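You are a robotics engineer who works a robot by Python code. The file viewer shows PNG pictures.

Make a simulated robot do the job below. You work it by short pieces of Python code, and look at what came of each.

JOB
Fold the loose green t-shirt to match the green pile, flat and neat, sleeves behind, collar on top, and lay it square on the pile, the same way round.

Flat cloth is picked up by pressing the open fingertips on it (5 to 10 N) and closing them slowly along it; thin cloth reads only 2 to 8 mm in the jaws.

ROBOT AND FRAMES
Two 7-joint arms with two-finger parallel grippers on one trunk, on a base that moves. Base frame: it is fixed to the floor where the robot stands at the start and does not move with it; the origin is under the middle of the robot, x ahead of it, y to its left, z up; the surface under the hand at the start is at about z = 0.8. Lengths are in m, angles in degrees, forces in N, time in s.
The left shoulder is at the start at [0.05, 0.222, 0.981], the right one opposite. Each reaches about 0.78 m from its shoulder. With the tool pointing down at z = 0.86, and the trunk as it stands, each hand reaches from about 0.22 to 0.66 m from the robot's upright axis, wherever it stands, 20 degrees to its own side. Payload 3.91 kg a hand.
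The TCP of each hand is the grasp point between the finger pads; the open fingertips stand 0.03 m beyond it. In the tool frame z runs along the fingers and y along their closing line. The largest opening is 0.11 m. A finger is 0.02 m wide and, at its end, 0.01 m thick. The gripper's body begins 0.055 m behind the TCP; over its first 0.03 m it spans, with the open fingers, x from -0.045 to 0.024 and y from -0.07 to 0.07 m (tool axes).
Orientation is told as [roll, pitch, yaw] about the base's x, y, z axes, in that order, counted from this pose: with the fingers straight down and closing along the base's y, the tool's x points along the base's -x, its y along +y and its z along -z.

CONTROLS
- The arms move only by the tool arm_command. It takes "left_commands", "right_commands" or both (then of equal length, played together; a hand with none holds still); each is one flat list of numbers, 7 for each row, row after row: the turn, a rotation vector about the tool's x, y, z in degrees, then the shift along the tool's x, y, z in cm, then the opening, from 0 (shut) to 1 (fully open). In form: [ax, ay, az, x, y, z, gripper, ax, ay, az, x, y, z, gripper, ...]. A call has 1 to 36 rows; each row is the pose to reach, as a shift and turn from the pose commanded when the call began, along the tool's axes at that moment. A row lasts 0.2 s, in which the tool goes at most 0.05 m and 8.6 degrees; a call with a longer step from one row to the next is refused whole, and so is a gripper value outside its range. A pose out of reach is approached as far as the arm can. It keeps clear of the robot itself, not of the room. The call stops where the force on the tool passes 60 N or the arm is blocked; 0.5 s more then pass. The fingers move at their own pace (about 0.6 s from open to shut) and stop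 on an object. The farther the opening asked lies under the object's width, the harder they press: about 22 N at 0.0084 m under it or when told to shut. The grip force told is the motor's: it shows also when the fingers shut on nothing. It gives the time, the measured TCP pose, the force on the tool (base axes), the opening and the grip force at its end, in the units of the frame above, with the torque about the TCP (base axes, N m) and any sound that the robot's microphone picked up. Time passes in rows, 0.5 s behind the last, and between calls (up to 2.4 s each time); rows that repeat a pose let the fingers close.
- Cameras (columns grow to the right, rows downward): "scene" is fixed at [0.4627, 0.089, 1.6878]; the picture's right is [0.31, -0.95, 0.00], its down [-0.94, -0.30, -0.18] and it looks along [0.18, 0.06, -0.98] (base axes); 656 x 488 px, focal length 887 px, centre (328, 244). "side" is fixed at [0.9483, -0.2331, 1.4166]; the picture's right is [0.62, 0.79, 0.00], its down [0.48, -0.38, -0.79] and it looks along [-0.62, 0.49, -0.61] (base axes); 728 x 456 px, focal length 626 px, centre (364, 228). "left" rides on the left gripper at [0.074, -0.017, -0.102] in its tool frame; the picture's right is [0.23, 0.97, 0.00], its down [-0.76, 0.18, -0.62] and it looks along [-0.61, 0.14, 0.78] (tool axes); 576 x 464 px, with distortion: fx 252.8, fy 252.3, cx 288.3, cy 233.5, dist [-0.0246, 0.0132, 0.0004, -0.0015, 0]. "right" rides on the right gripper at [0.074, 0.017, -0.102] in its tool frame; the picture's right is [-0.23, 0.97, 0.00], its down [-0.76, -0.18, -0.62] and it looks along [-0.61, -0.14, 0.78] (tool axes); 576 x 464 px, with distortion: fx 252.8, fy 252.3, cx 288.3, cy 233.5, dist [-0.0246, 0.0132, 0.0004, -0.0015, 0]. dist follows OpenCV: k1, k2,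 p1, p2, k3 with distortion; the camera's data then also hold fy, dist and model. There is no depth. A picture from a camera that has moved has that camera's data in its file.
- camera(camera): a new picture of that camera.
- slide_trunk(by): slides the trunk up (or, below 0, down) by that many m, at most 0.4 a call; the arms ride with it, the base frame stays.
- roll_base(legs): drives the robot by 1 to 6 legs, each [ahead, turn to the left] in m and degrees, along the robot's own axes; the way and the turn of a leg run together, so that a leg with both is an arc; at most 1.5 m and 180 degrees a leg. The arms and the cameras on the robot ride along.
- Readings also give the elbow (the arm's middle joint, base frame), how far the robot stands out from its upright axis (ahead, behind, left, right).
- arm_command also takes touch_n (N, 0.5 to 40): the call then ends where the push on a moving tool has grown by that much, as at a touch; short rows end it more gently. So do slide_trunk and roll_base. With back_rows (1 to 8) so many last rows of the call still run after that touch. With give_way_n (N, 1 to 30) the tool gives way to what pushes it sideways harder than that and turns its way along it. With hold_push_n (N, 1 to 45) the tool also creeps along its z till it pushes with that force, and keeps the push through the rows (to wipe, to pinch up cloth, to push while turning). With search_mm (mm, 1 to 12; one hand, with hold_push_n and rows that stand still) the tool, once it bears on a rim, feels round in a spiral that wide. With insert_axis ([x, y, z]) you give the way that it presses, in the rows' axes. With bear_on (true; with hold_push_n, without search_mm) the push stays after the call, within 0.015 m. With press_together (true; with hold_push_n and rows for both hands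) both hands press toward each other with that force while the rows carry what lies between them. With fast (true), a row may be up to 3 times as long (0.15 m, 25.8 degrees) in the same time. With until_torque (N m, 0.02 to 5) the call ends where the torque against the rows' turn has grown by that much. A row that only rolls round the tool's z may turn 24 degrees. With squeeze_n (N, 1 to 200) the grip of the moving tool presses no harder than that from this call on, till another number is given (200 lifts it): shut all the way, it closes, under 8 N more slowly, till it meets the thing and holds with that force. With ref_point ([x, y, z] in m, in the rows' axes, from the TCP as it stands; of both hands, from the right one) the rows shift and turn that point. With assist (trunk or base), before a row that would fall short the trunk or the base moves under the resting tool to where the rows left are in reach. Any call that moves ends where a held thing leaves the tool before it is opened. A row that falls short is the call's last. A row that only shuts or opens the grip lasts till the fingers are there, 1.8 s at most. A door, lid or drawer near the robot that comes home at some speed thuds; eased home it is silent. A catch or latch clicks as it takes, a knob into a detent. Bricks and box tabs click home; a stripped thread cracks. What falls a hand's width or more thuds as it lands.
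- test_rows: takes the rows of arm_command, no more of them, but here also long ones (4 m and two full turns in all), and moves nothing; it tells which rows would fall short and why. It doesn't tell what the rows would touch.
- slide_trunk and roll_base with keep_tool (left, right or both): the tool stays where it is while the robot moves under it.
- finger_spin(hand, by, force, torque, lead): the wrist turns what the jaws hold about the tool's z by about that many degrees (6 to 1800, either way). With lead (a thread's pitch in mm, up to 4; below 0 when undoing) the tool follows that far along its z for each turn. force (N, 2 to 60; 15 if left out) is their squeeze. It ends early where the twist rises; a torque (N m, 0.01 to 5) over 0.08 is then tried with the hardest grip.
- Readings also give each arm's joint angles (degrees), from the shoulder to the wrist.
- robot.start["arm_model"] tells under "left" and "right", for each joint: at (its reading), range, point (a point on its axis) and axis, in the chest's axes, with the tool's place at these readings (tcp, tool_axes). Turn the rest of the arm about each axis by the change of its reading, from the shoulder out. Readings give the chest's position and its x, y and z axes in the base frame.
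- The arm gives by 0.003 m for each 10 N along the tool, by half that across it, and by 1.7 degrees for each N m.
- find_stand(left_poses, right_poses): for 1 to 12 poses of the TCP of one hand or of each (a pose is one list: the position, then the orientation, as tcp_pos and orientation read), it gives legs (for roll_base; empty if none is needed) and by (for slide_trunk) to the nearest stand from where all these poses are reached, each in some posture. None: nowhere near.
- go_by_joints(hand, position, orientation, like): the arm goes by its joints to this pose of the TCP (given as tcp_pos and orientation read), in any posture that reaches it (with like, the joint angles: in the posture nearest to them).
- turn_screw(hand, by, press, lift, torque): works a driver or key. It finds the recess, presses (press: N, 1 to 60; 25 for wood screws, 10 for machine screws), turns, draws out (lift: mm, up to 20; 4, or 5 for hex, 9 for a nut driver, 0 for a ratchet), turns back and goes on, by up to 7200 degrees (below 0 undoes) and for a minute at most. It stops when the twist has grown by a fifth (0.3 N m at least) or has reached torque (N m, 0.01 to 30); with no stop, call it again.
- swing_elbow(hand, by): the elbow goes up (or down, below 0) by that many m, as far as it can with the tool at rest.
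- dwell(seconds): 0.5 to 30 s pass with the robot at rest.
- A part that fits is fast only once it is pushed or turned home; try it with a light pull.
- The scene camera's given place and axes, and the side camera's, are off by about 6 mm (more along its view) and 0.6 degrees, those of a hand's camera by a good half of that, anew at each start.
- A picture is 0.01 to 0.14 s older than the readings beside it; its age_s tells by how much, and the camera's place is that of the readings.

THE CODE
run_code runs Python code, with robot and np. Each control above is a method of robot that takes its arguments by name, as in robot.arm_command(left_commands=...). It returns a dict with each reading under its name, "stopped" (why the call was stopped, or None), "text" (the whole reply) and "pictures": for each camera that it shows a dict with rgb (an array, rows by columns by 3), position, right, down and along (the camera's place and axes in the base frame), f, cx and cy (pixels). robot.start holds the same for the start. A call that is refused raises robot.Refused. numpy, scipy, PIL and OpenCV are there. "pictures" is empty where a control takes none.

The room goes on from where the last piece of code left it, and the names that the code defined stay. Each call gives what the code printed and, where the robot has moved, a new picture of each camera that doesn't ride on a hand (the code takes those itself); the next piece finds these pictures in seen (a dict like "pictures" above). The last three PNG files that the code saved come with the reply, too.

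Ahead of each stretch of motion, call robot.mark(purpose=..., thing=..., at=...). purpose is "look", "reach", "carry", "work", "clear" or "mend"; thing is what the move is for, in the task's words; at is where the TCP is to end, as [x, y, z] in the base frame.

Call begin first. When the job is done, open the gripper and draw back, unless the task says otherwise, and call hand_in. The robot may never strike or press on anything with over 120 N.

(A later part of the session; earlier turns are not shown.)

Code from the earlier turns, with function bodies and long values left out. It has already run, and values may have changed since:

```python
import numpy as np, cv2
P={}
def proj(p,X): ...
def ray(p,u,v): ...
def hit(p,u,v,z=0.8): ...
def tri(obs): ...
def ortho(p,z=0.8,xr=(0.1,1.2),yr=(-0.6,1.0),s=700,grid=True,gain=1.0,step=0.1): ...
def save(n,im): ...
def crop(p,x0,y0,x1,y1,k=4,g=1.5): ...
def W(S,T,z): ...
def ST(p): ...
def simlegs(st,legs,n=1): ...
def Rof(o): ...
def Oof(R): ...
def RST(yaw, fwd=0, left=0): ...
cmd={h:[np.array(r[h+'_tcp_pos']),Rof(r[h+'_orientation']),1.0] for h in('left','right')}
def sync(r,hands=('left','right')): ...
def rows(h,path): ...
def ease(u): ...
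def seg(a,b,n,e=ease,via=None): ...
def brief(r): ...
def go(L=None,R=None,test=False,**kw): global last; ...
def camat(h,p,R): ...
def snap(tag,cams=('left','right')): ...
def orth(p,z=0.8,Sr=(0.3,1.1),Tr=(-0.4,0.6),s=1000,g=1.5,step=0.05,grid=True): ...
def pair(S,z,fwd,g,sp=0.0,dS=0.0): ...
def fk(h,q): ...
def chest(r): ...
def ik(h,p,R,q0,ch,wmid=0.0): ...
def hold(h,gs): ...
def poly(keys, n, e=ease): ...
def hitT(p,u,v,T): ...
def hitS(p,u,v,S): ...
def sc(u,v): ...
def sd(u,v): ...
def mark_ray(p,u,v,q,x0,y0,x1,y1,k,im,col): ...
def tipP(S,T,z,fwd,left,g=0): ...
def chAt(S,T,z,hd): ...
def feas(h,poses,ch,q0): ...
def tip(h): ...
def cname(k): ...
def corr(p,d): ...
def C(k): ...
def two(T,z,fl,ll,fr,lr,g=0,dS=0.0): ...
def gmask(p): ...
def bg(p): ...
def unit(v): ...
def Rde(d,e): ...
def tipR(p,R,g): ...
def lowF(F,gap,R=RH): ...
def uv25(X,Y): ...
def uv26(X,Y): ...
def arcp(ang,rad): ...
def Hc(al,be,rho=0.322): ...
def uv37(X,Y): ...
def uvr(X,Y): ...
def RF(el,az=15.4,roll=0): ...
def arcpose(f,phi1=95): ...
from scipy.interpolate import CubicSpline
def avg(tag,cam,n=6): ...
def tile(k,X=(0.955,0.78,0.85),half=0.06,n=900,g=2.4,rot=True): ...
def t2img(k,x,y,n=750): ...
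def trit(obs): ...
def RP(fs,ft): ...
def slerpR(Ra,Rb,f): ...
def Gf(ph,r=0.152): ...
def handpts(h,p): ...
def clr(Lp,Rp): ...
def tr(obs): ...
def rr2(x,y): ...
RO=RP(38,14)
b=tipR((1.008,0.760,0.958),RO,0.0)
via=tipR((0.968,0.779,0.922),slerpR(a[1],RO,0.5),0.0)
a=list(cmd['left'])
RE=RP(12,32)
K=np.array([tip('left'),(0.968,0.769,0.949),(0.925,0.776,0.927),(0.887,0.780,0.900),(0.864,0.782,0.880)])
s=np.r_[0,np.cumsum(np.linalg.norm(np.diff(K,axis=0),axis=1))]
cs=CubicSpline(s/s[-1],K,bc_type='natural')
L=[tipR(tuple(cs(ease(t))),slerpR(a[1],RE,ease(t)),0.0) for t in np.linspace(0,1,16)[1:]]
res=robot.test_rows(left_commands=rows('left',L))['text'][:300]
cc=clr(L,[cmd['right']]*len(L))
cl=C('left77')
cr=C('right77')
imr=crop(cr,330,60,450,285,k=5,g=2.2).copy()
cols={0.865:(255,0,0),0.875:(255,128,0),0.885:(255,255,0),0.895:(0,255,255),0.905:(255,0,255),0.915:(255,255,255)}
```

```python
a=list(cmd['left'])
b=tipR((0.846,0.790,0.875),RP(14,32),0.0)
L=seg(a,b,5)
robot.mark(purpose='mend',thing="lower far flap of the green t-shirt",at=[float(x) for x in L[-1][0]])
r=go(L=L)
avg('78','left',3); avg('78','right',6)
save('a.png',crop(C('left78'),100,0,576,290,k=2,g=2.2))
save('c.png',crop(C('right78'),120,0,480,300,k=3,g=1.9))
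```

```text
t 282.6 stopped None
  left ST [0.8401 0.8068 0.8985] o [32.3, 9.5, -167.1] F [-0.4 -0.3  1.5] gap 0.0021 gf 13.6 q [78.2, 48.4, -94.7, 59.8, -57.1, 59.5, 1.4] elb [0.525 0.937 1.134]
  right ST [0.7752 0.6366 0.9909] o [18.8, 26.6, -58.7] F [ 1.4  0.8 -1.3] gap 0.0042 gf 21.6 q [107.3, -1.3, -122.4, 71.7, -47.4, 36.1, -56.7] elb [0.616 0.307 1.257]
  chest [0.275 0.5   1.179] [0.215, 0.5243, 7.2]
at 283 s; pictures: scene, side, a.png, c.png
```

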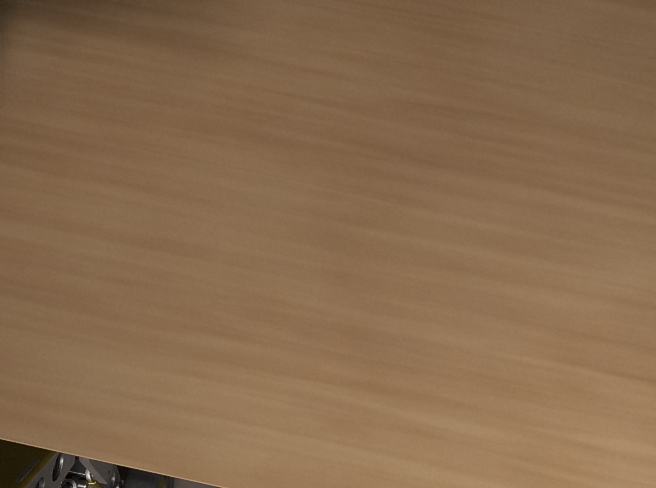

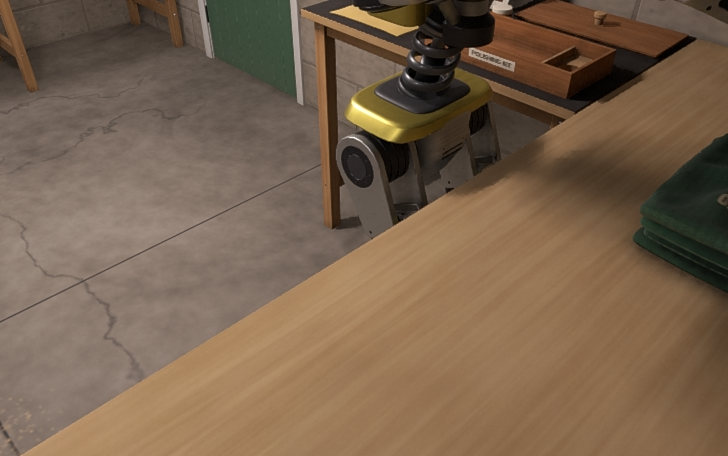

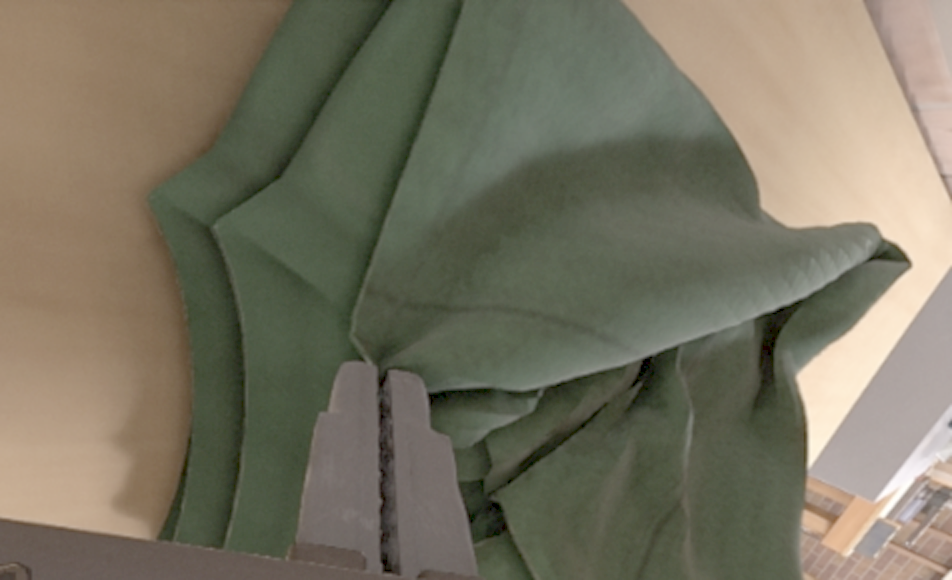

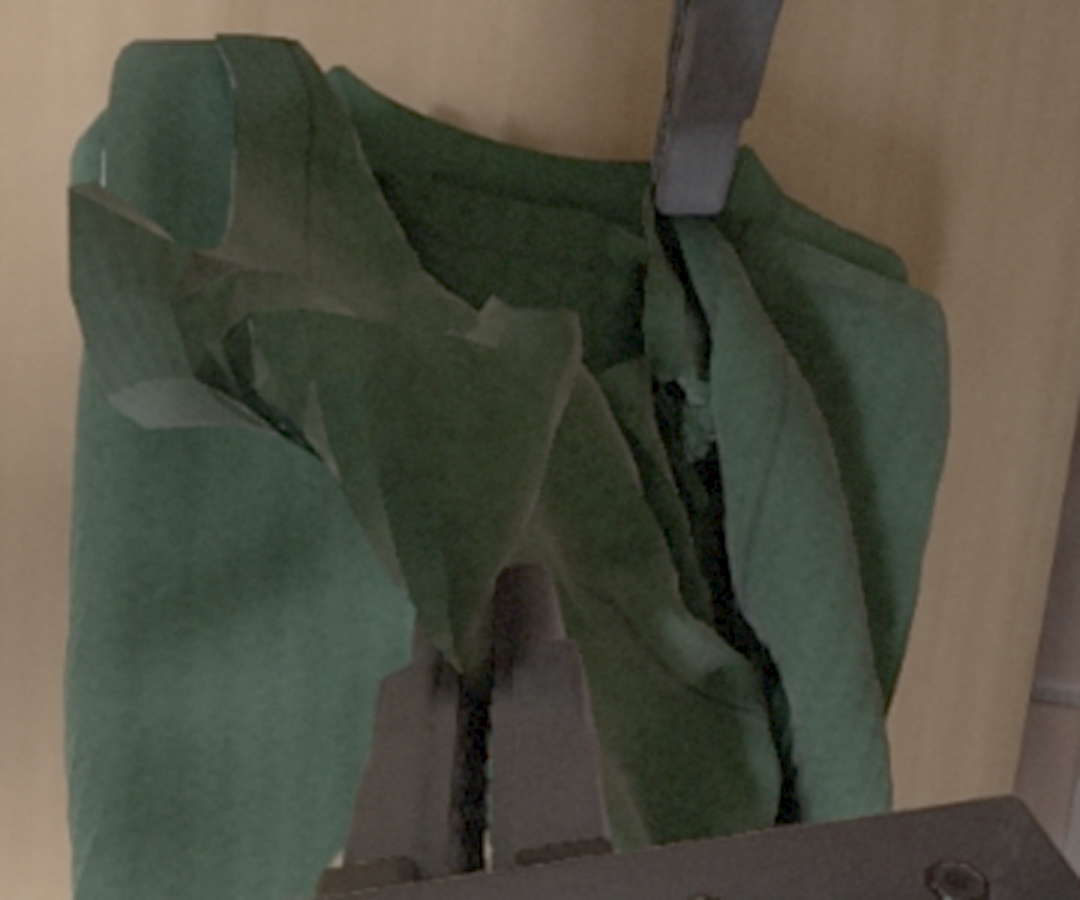

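```python
cl=C('left78'); cr=C('right78')
imr=crop(cr,310,50,450,285,k=5,g=2.2).copy()
for (x,y) in [(372,290),(450,305),(520,312),(580,330),(612,348),(700,270),(800,250),(870,232)]:
    out=[]
    for z,col in cols.items():
        Xs=ST(hit(cl,100+x/2,y/2,z)); out.append(np.round(Xs,3).tolist())
        uv=np.array(proj(cr,W(*Xs))).ravel(); cv2.circle(imr,(int((uv[0]-310)*5),int((uv[1]-50)*5)),3,col,-1)
    print((x,y),out)
save('a.png',imr)
save('b.png',crop(cl,260,80,576,290,k=4,g=2.3))
save('c.png',orth(cl,0.865,(0.78,1.0),(0.44,0.84),3000,g=2.2,step=0.02))
```

```text
(372, 290) [[0.874, 0.795, 0.865], [0.875, 0.802, 0.875], [0.877, 0.809, 0.885], [0.878, 0.817, 0.895], [0.88, 0.824, 0.905], [0.881, 0.831, 0.915]]
(450, 305) [[0.873, 0.765, 0.865], [0.875, 0.774, 0.875], [0.876, 0.784, 0.885], [0.878, 0.794, 0.895], [0.879, 0.804, 0.905], [0.881, 0.814, 0.915]]
(520, 312) [[0.874, 0.731, 0.865], [0.876, 0.743, 0.875], [0.877, 0.756, 0.885], [0.879, 0.769, 0.895], [0.88, 0.781, 0.905], [0.882, 0.794, 0.915]]
(580, 330) [[0.871, 0.691, 0.865], [0.873, 0.707, 0.875], [0.875, 0.723, 0.885], [0.876, 0.739, 0.895], [0.878, 0.755, 0.905], [0.88, 0.771, 0.915]]
(612, 348) [[0.865, 0.661, 0.865], [0.868, 0.68, 0.875], [0.87, 0.698, 0.885], [0.872, 0.717, 0.895], [0.874, 0.735, 0.905], [0.877, 0.754, 0.915]]
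(700, 270) [[0.905, 0.615, 0.865], [0.904, 0.638, 0.875], [0.903, 0.66, 0.885], [0.902, 0.682, 0.895], [0.901, 0.705, 0.905], [0.9, 0.727, 0.915]]
(800, 250) [[0.932, 0.511, 0.865], [0.928, 0.542, 0.875], [0.925, 0.573, 0.885], [0.922, 0.604, 0.895], [0.918, 0.635, 0.905], [0.915, 0.667, 0.915]]
(870, 232) [[0.959, 0.411, 0.865], [0.954, 0.45, 0.875], [0.948, 0.49, 0.885], [0.942, 0.53, 0.895], [0.937, 0.569, 0.905], [0.931, 0.609, 0.915]]
at 283 s; pictures: a.png, b.png, c.png
```

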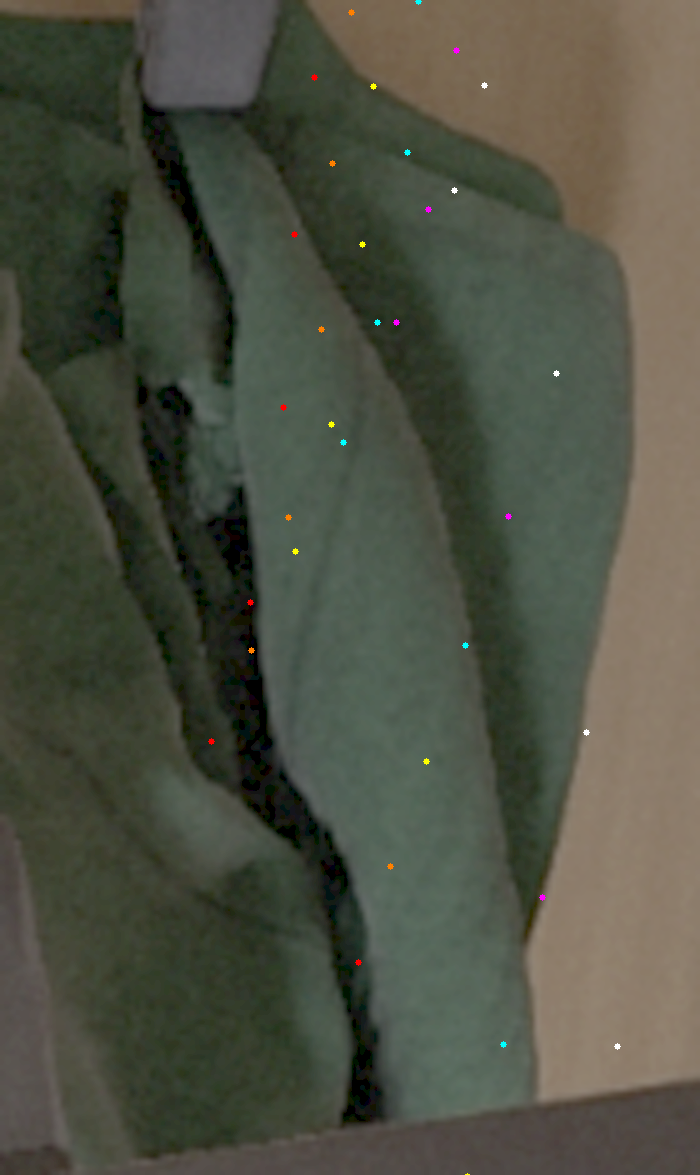

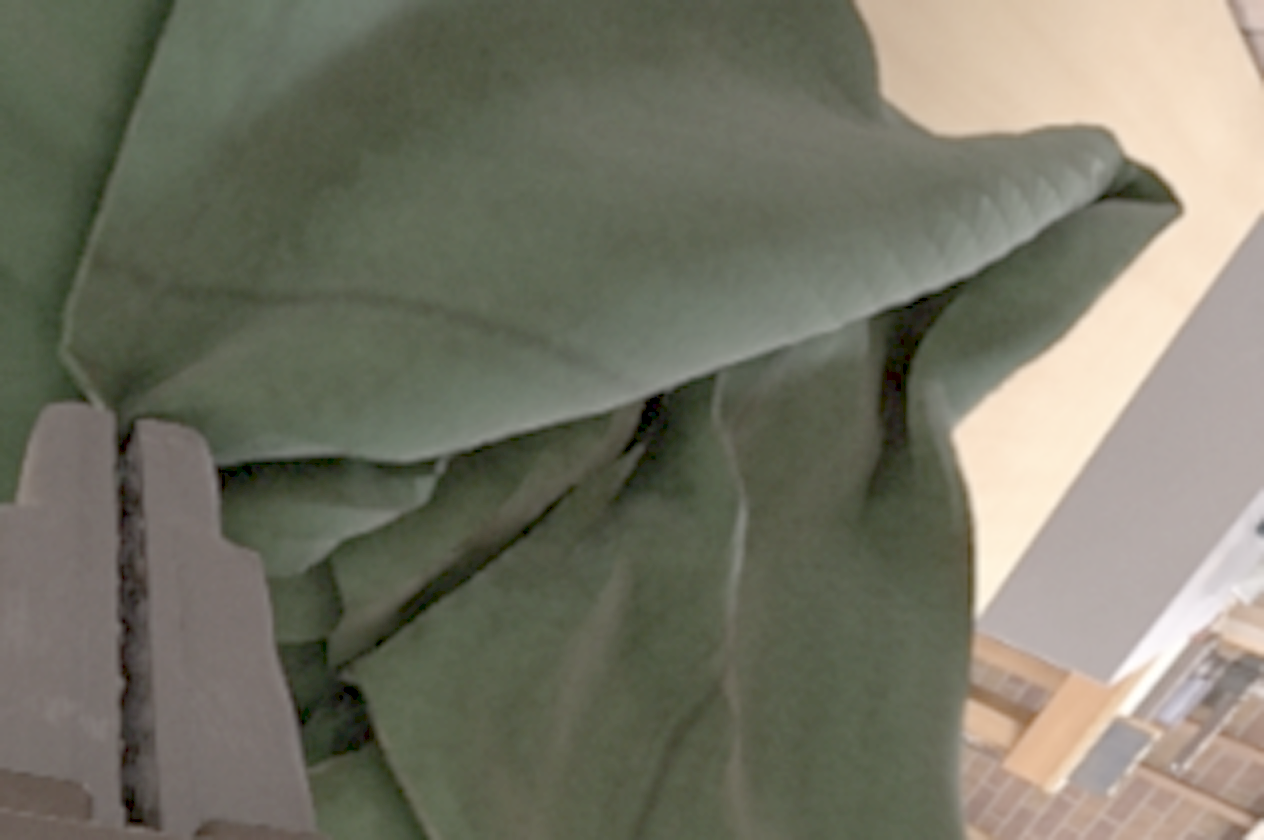

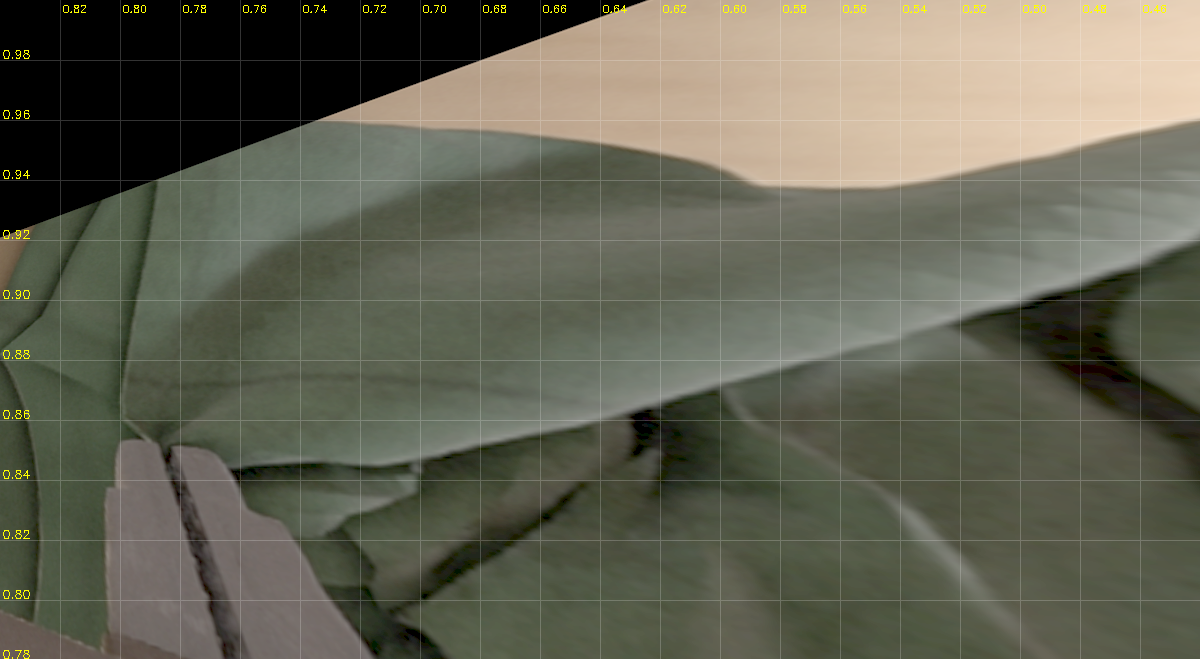

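```python
a=list(cmd['left'])
RO=RP(40,16)
K=np.array([tip('left'),(0.89,0.793,0.918),(0.95,0.785,0.948),(1.005,0.765,0.950),(1.024,0.765,0.922),(1.020,0.770,0.895)])
s=np.r_[0,np.cumsum(np.linalg.norm(np.diff(K,axis=0),axis=1))]; cs=CubicSpline(s/s[-1],K,bc_type='natural')
L=[tipR(tuple(cs(ease(t))),slerpR(a[1],RO,min(1,ease(t)*1.2)),0.0) for t in np.linspace(0,1,17)[1:]]
res=robot.test_rows(left_commands=rows('left',L))['text'][:300]; print(res)
cc=clr(L,[cmd['right']]*len(L)); print(cc)
if 'every row is in reach' in res and min(cc)>0.025:
    robot.mark(purpose='mend',thing="lower far flap of the green t-shirt",at=[float(x) for x in L[-1][0]])
    r=go(L=L)
    avg('79','left',3); avg('79','right',5)
    save('a.png',crop(C('left79'),100,60,576,300,k=2,g=2.2))
    save('c.png',crop(C('right79'),120,0,520,300,k=3,g=1.9))
```

```text
every row is in reach
[0.106, 0.105, 0.105, 0.107, 0.109, 0.113, 0.117, 0.113, 0.107, 0.105, 0.108, 0.117, 0.12, 0.124, 0.127, 0.129]
t 286.5 stopped None
  left ST [1.0011 0.7782 0.9146] o [19.7, 37.1, -161.5] F [-0.5 -0.   1.6] gap 0.0021 gf 13.5 q [78.7, 20.0, -94.7, 23.7, -69.4, 37.8, -1.5] elb [0.601 0.812 1.122]
  right ST [0.7753 0.6366 0.9908] o [18.8, 26.6, -58.7] F [ 1.2  0.6 -1.3] gap 0.0042 gf 21.8 q [107.3, -1.3, -122.4, 71.7, -47.4, 36.0, -56.7] elb [0.616 0.307 1.257]
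  chest [0.275 0.5   1.18 ] [0.215, 0.5243, 7.2]
at 287 s; pictures: scene, side, a.png, c.png
```

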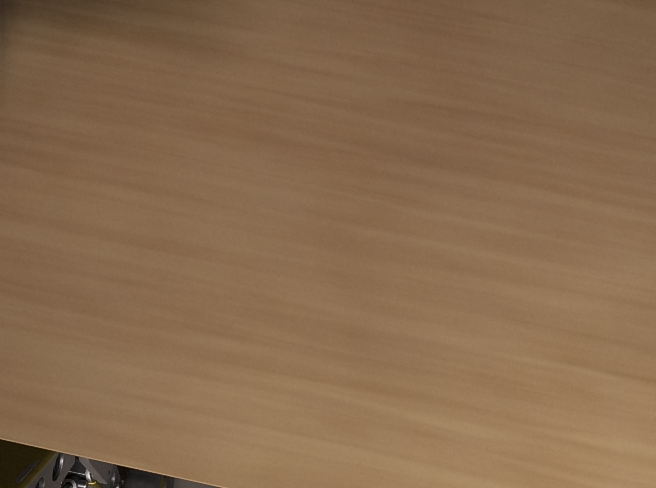

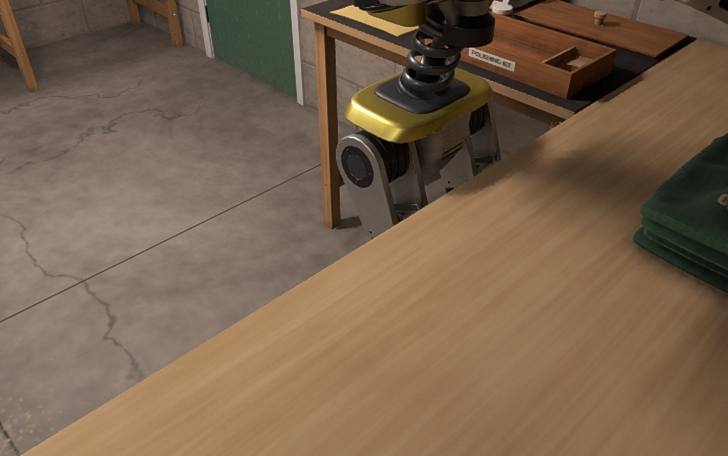

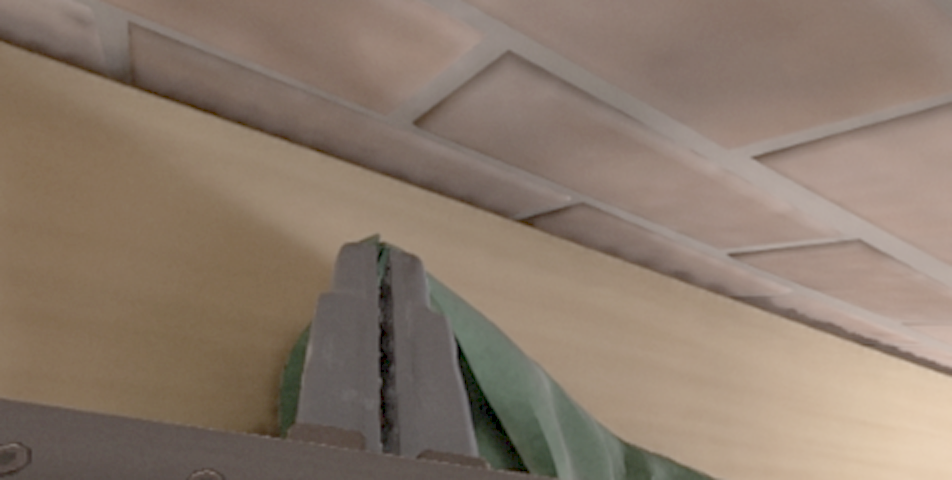

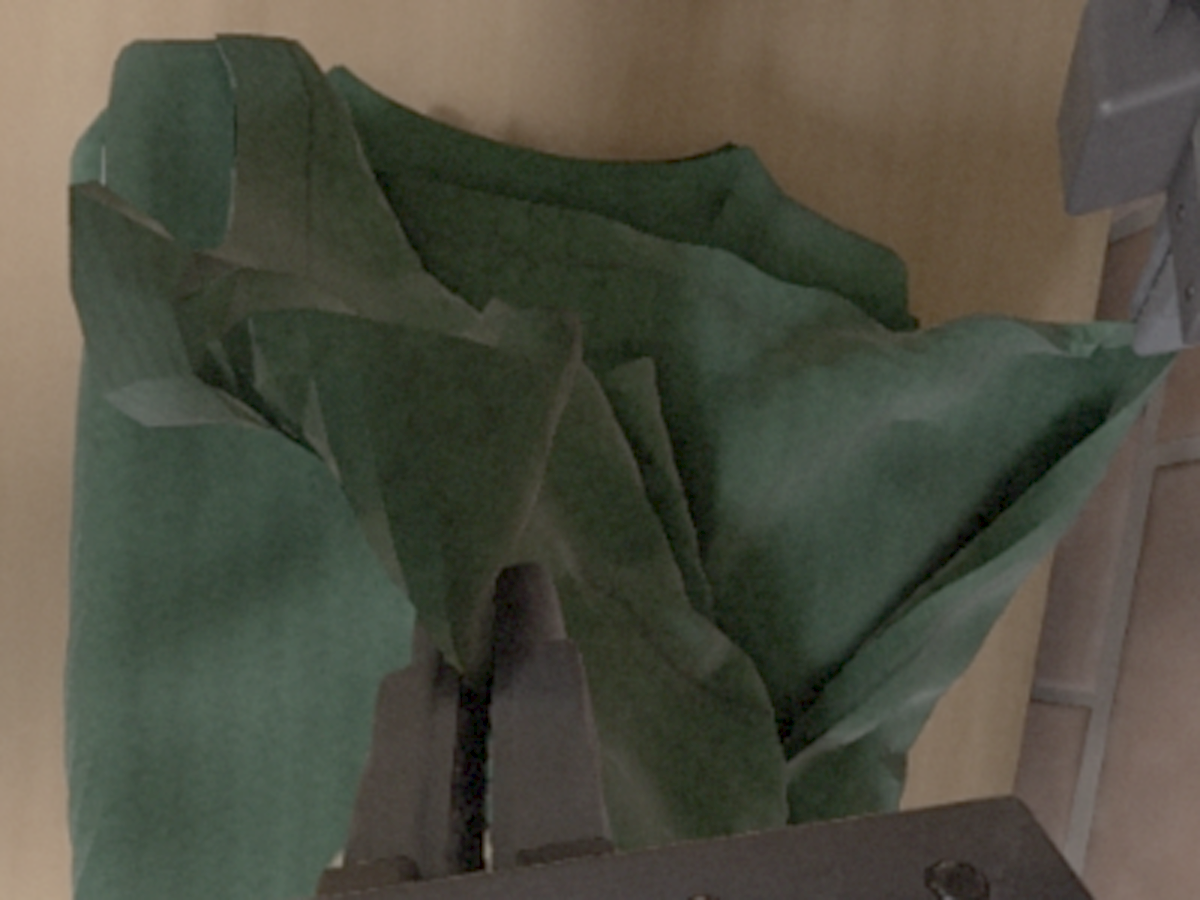

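```python
print(cmd)
print(tip('left'),tip('right'))
```

```text
{'left': [array([0.91145493, 0.88002016, 0.91744619]), array([[ 0.75511675,  0.10381564,  0.64731831],
       [ 0.25610064, -0.95563924, -0.14548574],
       [ 0.60349909,  0.27563736, -0.74820645]]), 0.0], 'right': [array([0.7019511 , 0.71634284, 0.99091605]), array([[-0.46456053,  0.88378284,  0.05577997],
       [ 0.76307876,  0.36755976,  0.53161135],
       [ 0.44932651,  0.28953016, -0.84514967]]), 0.0]}
[1.02  0.77  0.895] [0.77859595 0.65201699 0.96556156]
at 287 s; pictures: none, as the robot has not moved
```

```python
for c in ['left','right','side','scene']: avg('80',c,4)
save('a.png',np.hstack([crop(P['left80'],0,0,576,464,k=1.5,g=1.5),crop(P['right80'],0,0,576,464,k=1.5,g=1.5)]))
save('b.png',crop(P['side80'],0,0,728,456,k=2,g=1.4))
save('c.png',crop(P['scene80'],0,0,656,488,k=1.5,g=1.4))
```

```text
at 287 s; pictures: a.png, b.png, c.png
```

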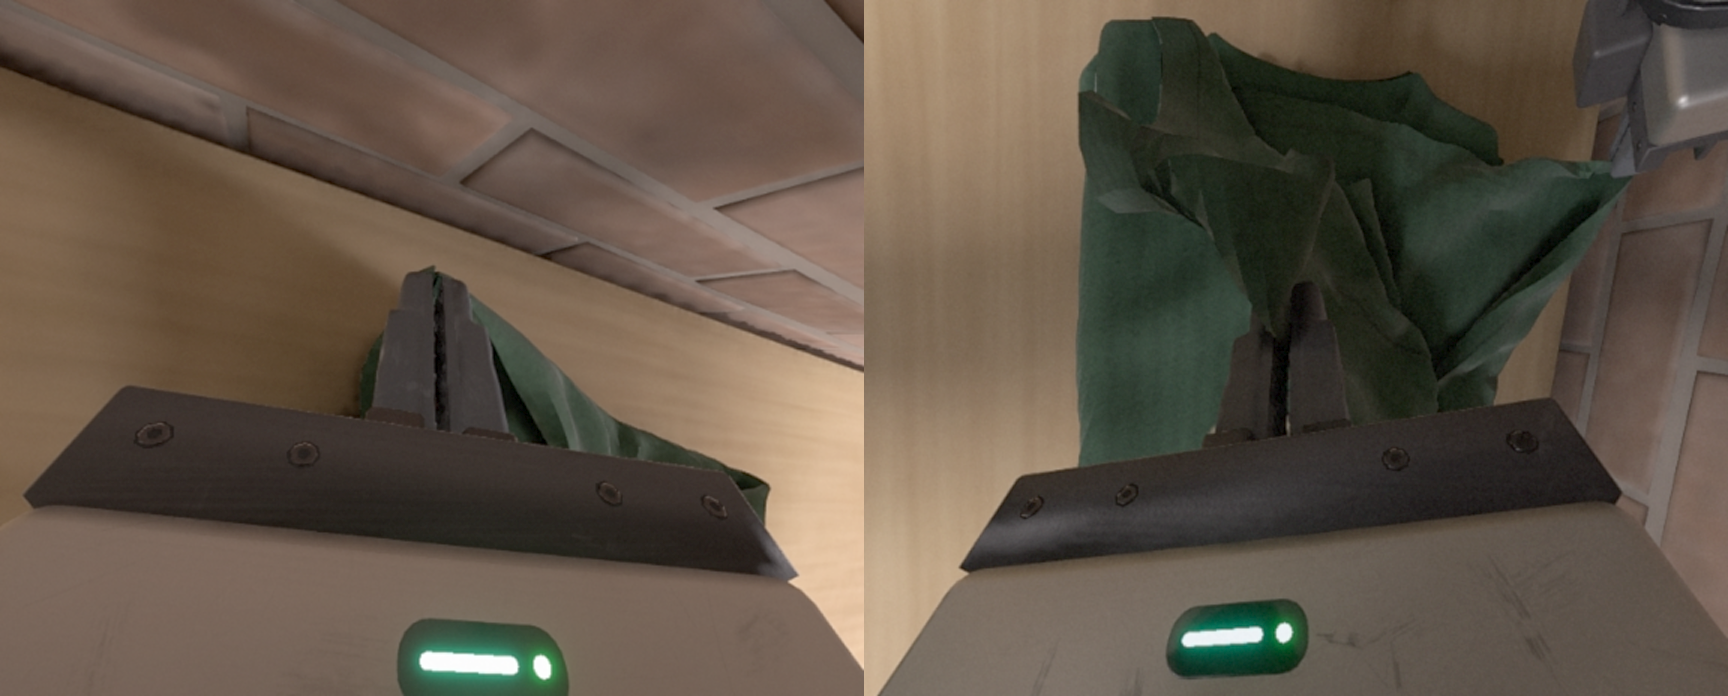

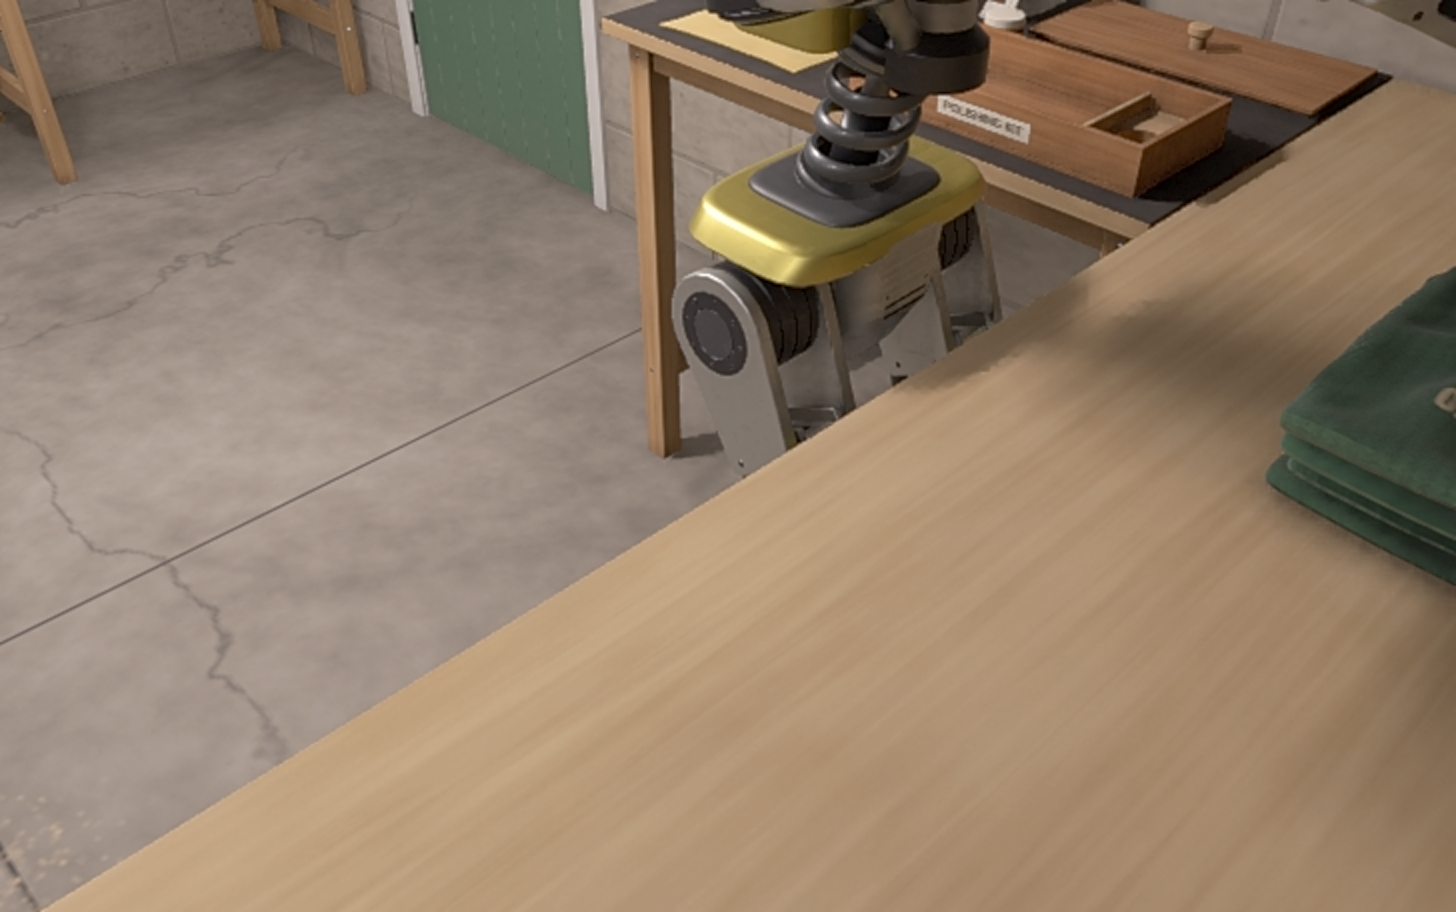

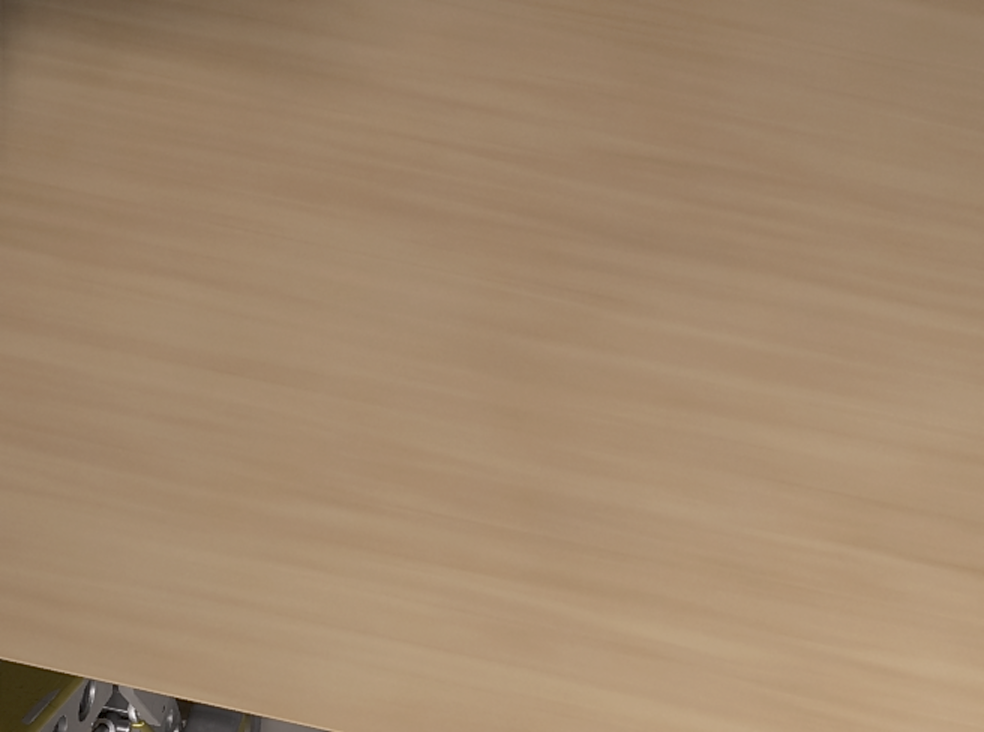

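```python
save('a.png',crop(P['right80'],120,0,576,320,k=3.5,g=1.9))
save('b.png',orth(P['right80'],0.865,(0.64,1.08),(0.45,0.88),2400,g=1.9,step=0.02))
keys=[list(cmd['left']),tipR((0.985,0.786,0.890),RP(33,20),0),tipR((0.95,0.798,0.888),RP(26,24),0),tipR((0.91,0.804,0.884),RP(19,28),0),tipR((0.875,0.80,0.879),RP(13,31),0),tipR((0.865,0.798,0.876),RP(12,32),0)]
L=poly(keys,16)
print(robot.test_rows(left_commands=rows('left',L))['text'])
print(clr(L,[cmd['right']]*len(L)))
for l in L:
    t=ST(l[0]+0.03*l[1][:,2]); print(np.round(t,3), round(np.linalg.norm(t-np.array([0.955,0.475,0.87])),3))
```

```text
every row is in reach
[0.132, 0.135, 0.133, 0.131, 0.13, 0.13, 0.131, 0.129, 0.126, 0.125, 0.124, 0.122, 0.12, 0.119, 0.118, 0.117]
[1.015 0.772 0.894] 0.304
[1.008 0.776 0.893] 0.306
[1.    0.779 0.892] 0.308
[0.991 0.783 0.891] 0.311
[0.98  0.788 0.89 ] 0.314
[0.969 0.791 0.889] 0.317
[0.958 0.795 0.888] 0.321
[0.945 0.799 0.888] 0.324
[0.933 0.801 0.886] 0.327
[0.92  0.802 0.885] 0.33
[0.909 0.804 0.884] 0.332
[0.897 0.803 0.882] 0.333
[0.887 0.801 0.881] 0.334
[0.878 0.8   0.879] 0.334
[0.871 0.799 0.878] 0.335
[0.865 0.798 0.876] 0.335
at 287 s; pictures: scene, side, a.png, b.png
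```

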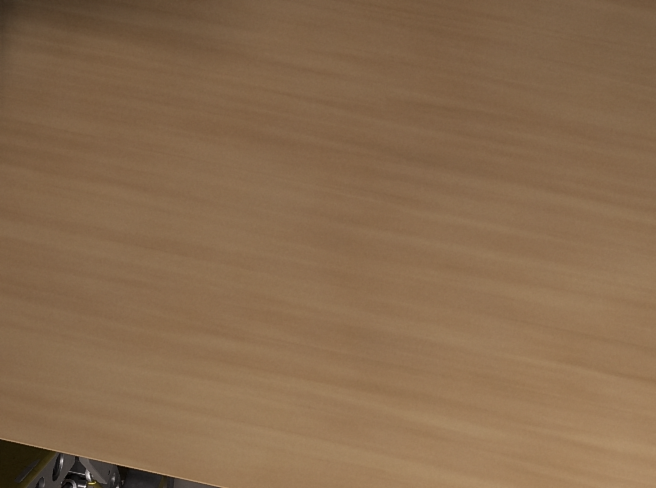

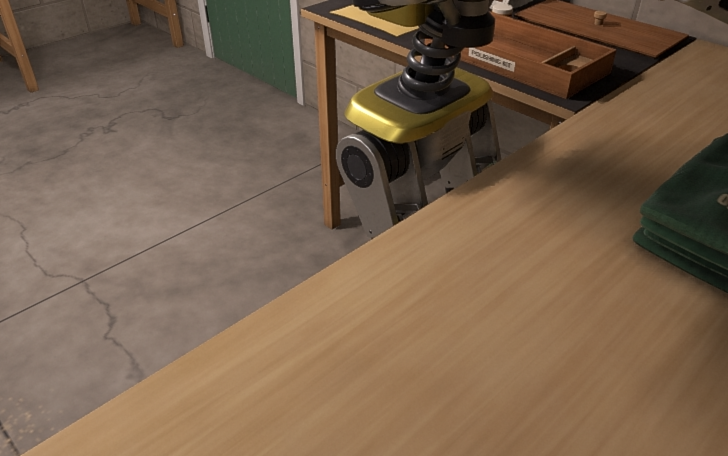

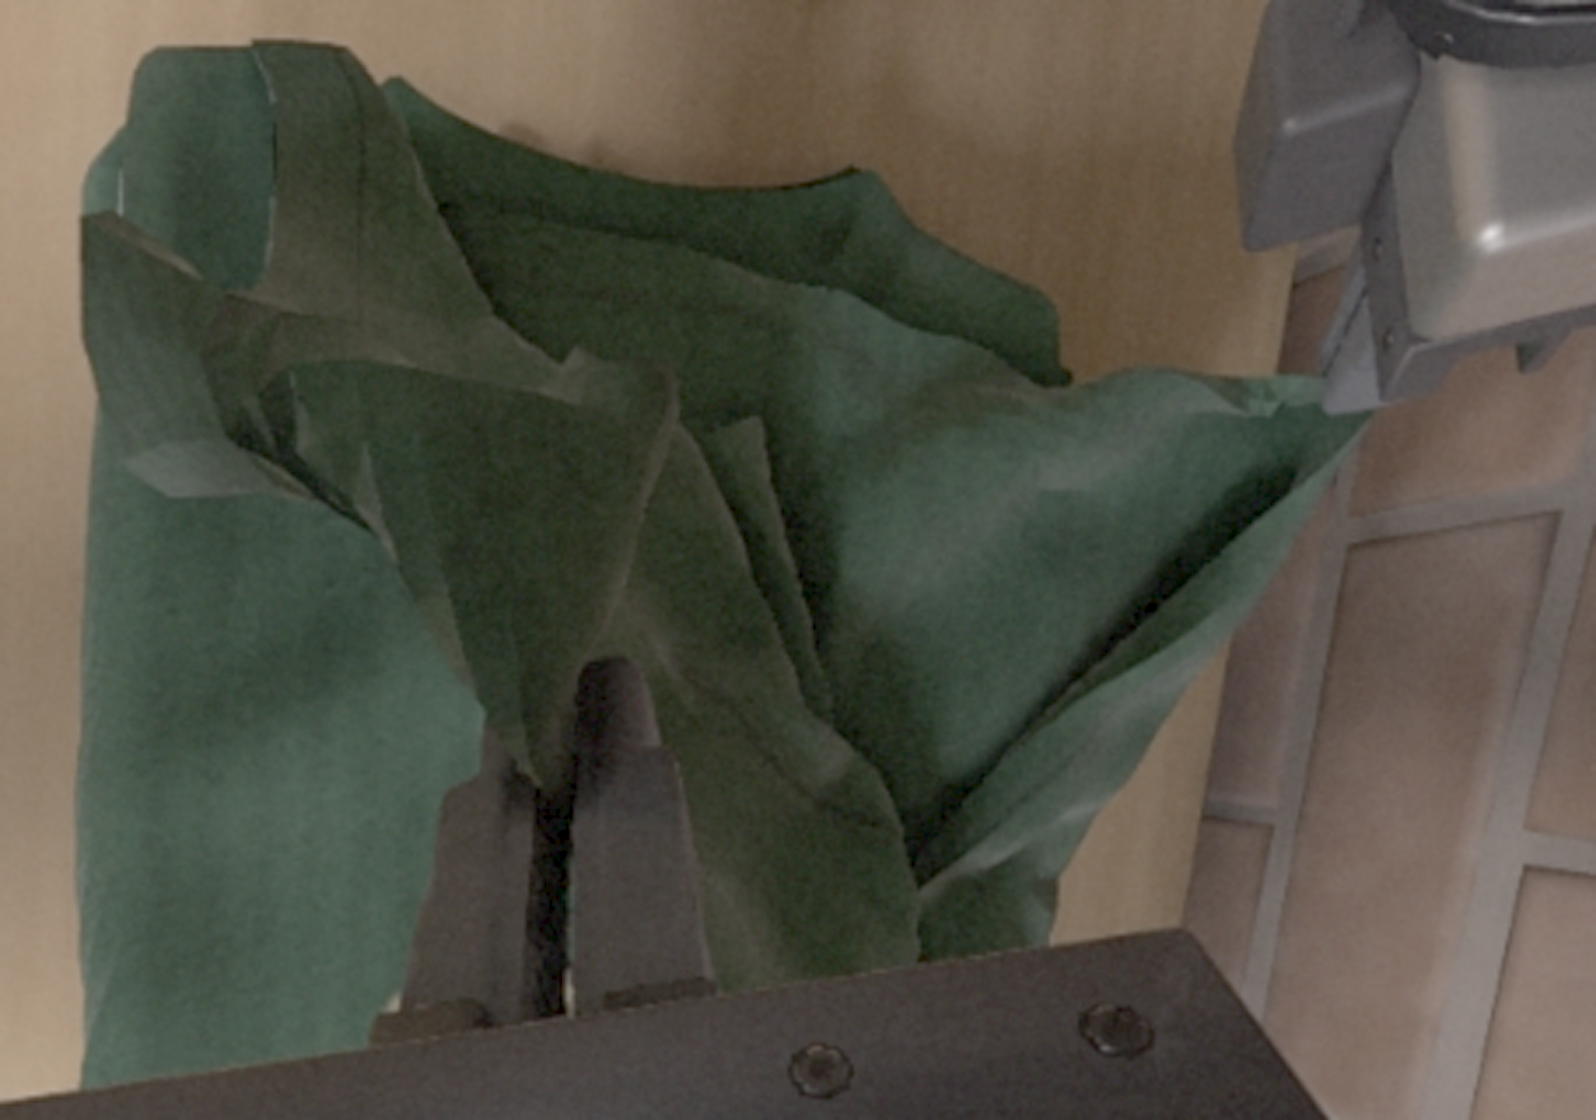

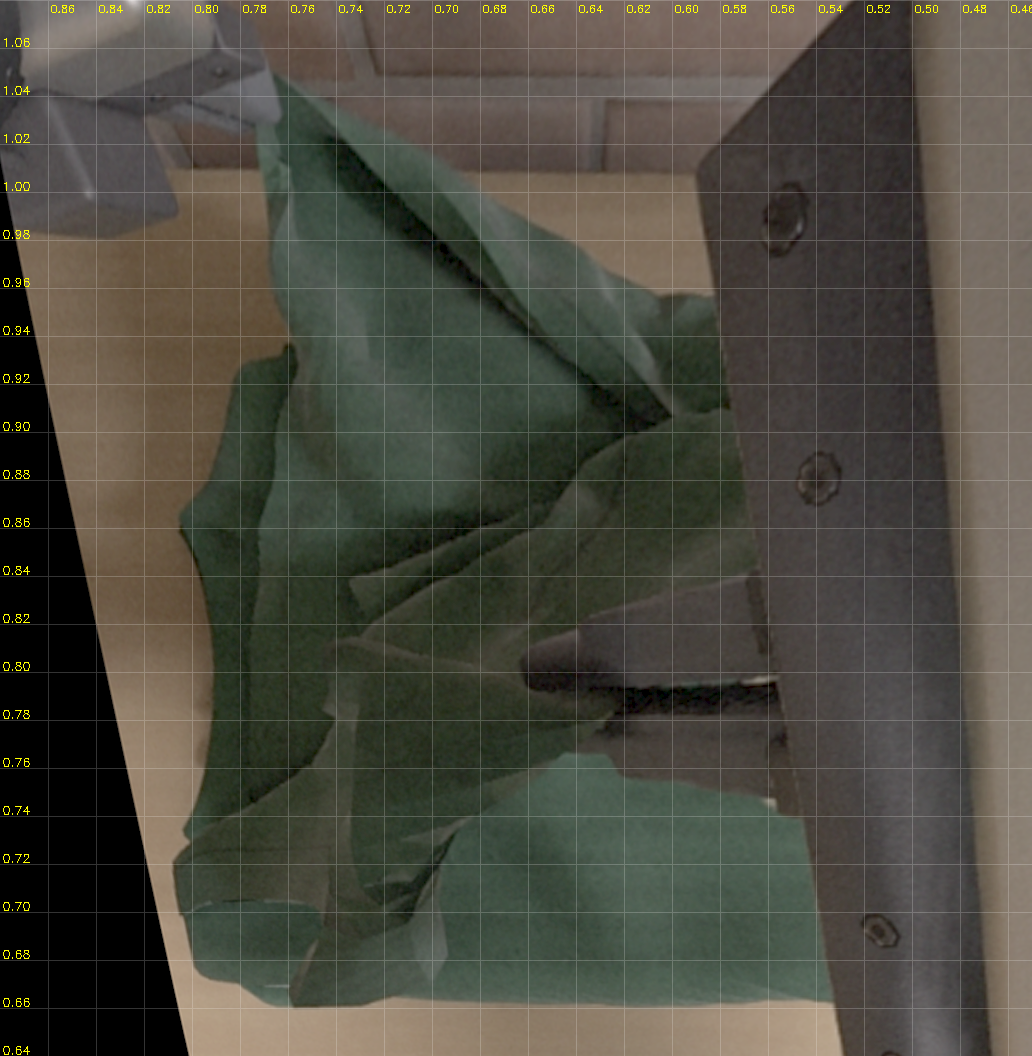

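```python
robot.mark(purpose='mend',thing='lower far flap of the green t-shirt: fold it back in',at=[float(x) for x in L[-1][0]])
Lroll=L
r=go(L=Lroll[:10])
for c in ['left','right']: avg('81',c,4)
save('a.png',crop(P['right81'],120,0,576,320,k=3.5,g=1.9))
save('b.png',crop(P['left81'],150,0,576,400,k=2.8,g=1.9))
```

```text
t 289.0 stopped None
  left ST [0.9104 0.8163 0.9086] o [27.9, 16.5, -164.9] F [-0.1  1.6  1.8] gap 0.0021 gf 13.5 q [78.6, 35.7, -90.7, 38.3, -61.4, 60.0, -4.0] elb [0.567 0.885 1.129]
  right ST [0.7753 0.6366 0.9908] o [18.8, 26.6, -58.8] F [ 1.4  0.6 -0.5] gap 0.0042 gf 21.9 q [107.3, -1.3, -122.4, 71.7, -47.4, 36.0, -56.7] elb [0.616 0.307 1.257]
  chest [0.275 0.5   1.18 ] [0.215, 0.5243, 7.2]
at 289 s; pictures: scene, side, a.png, b.png
```

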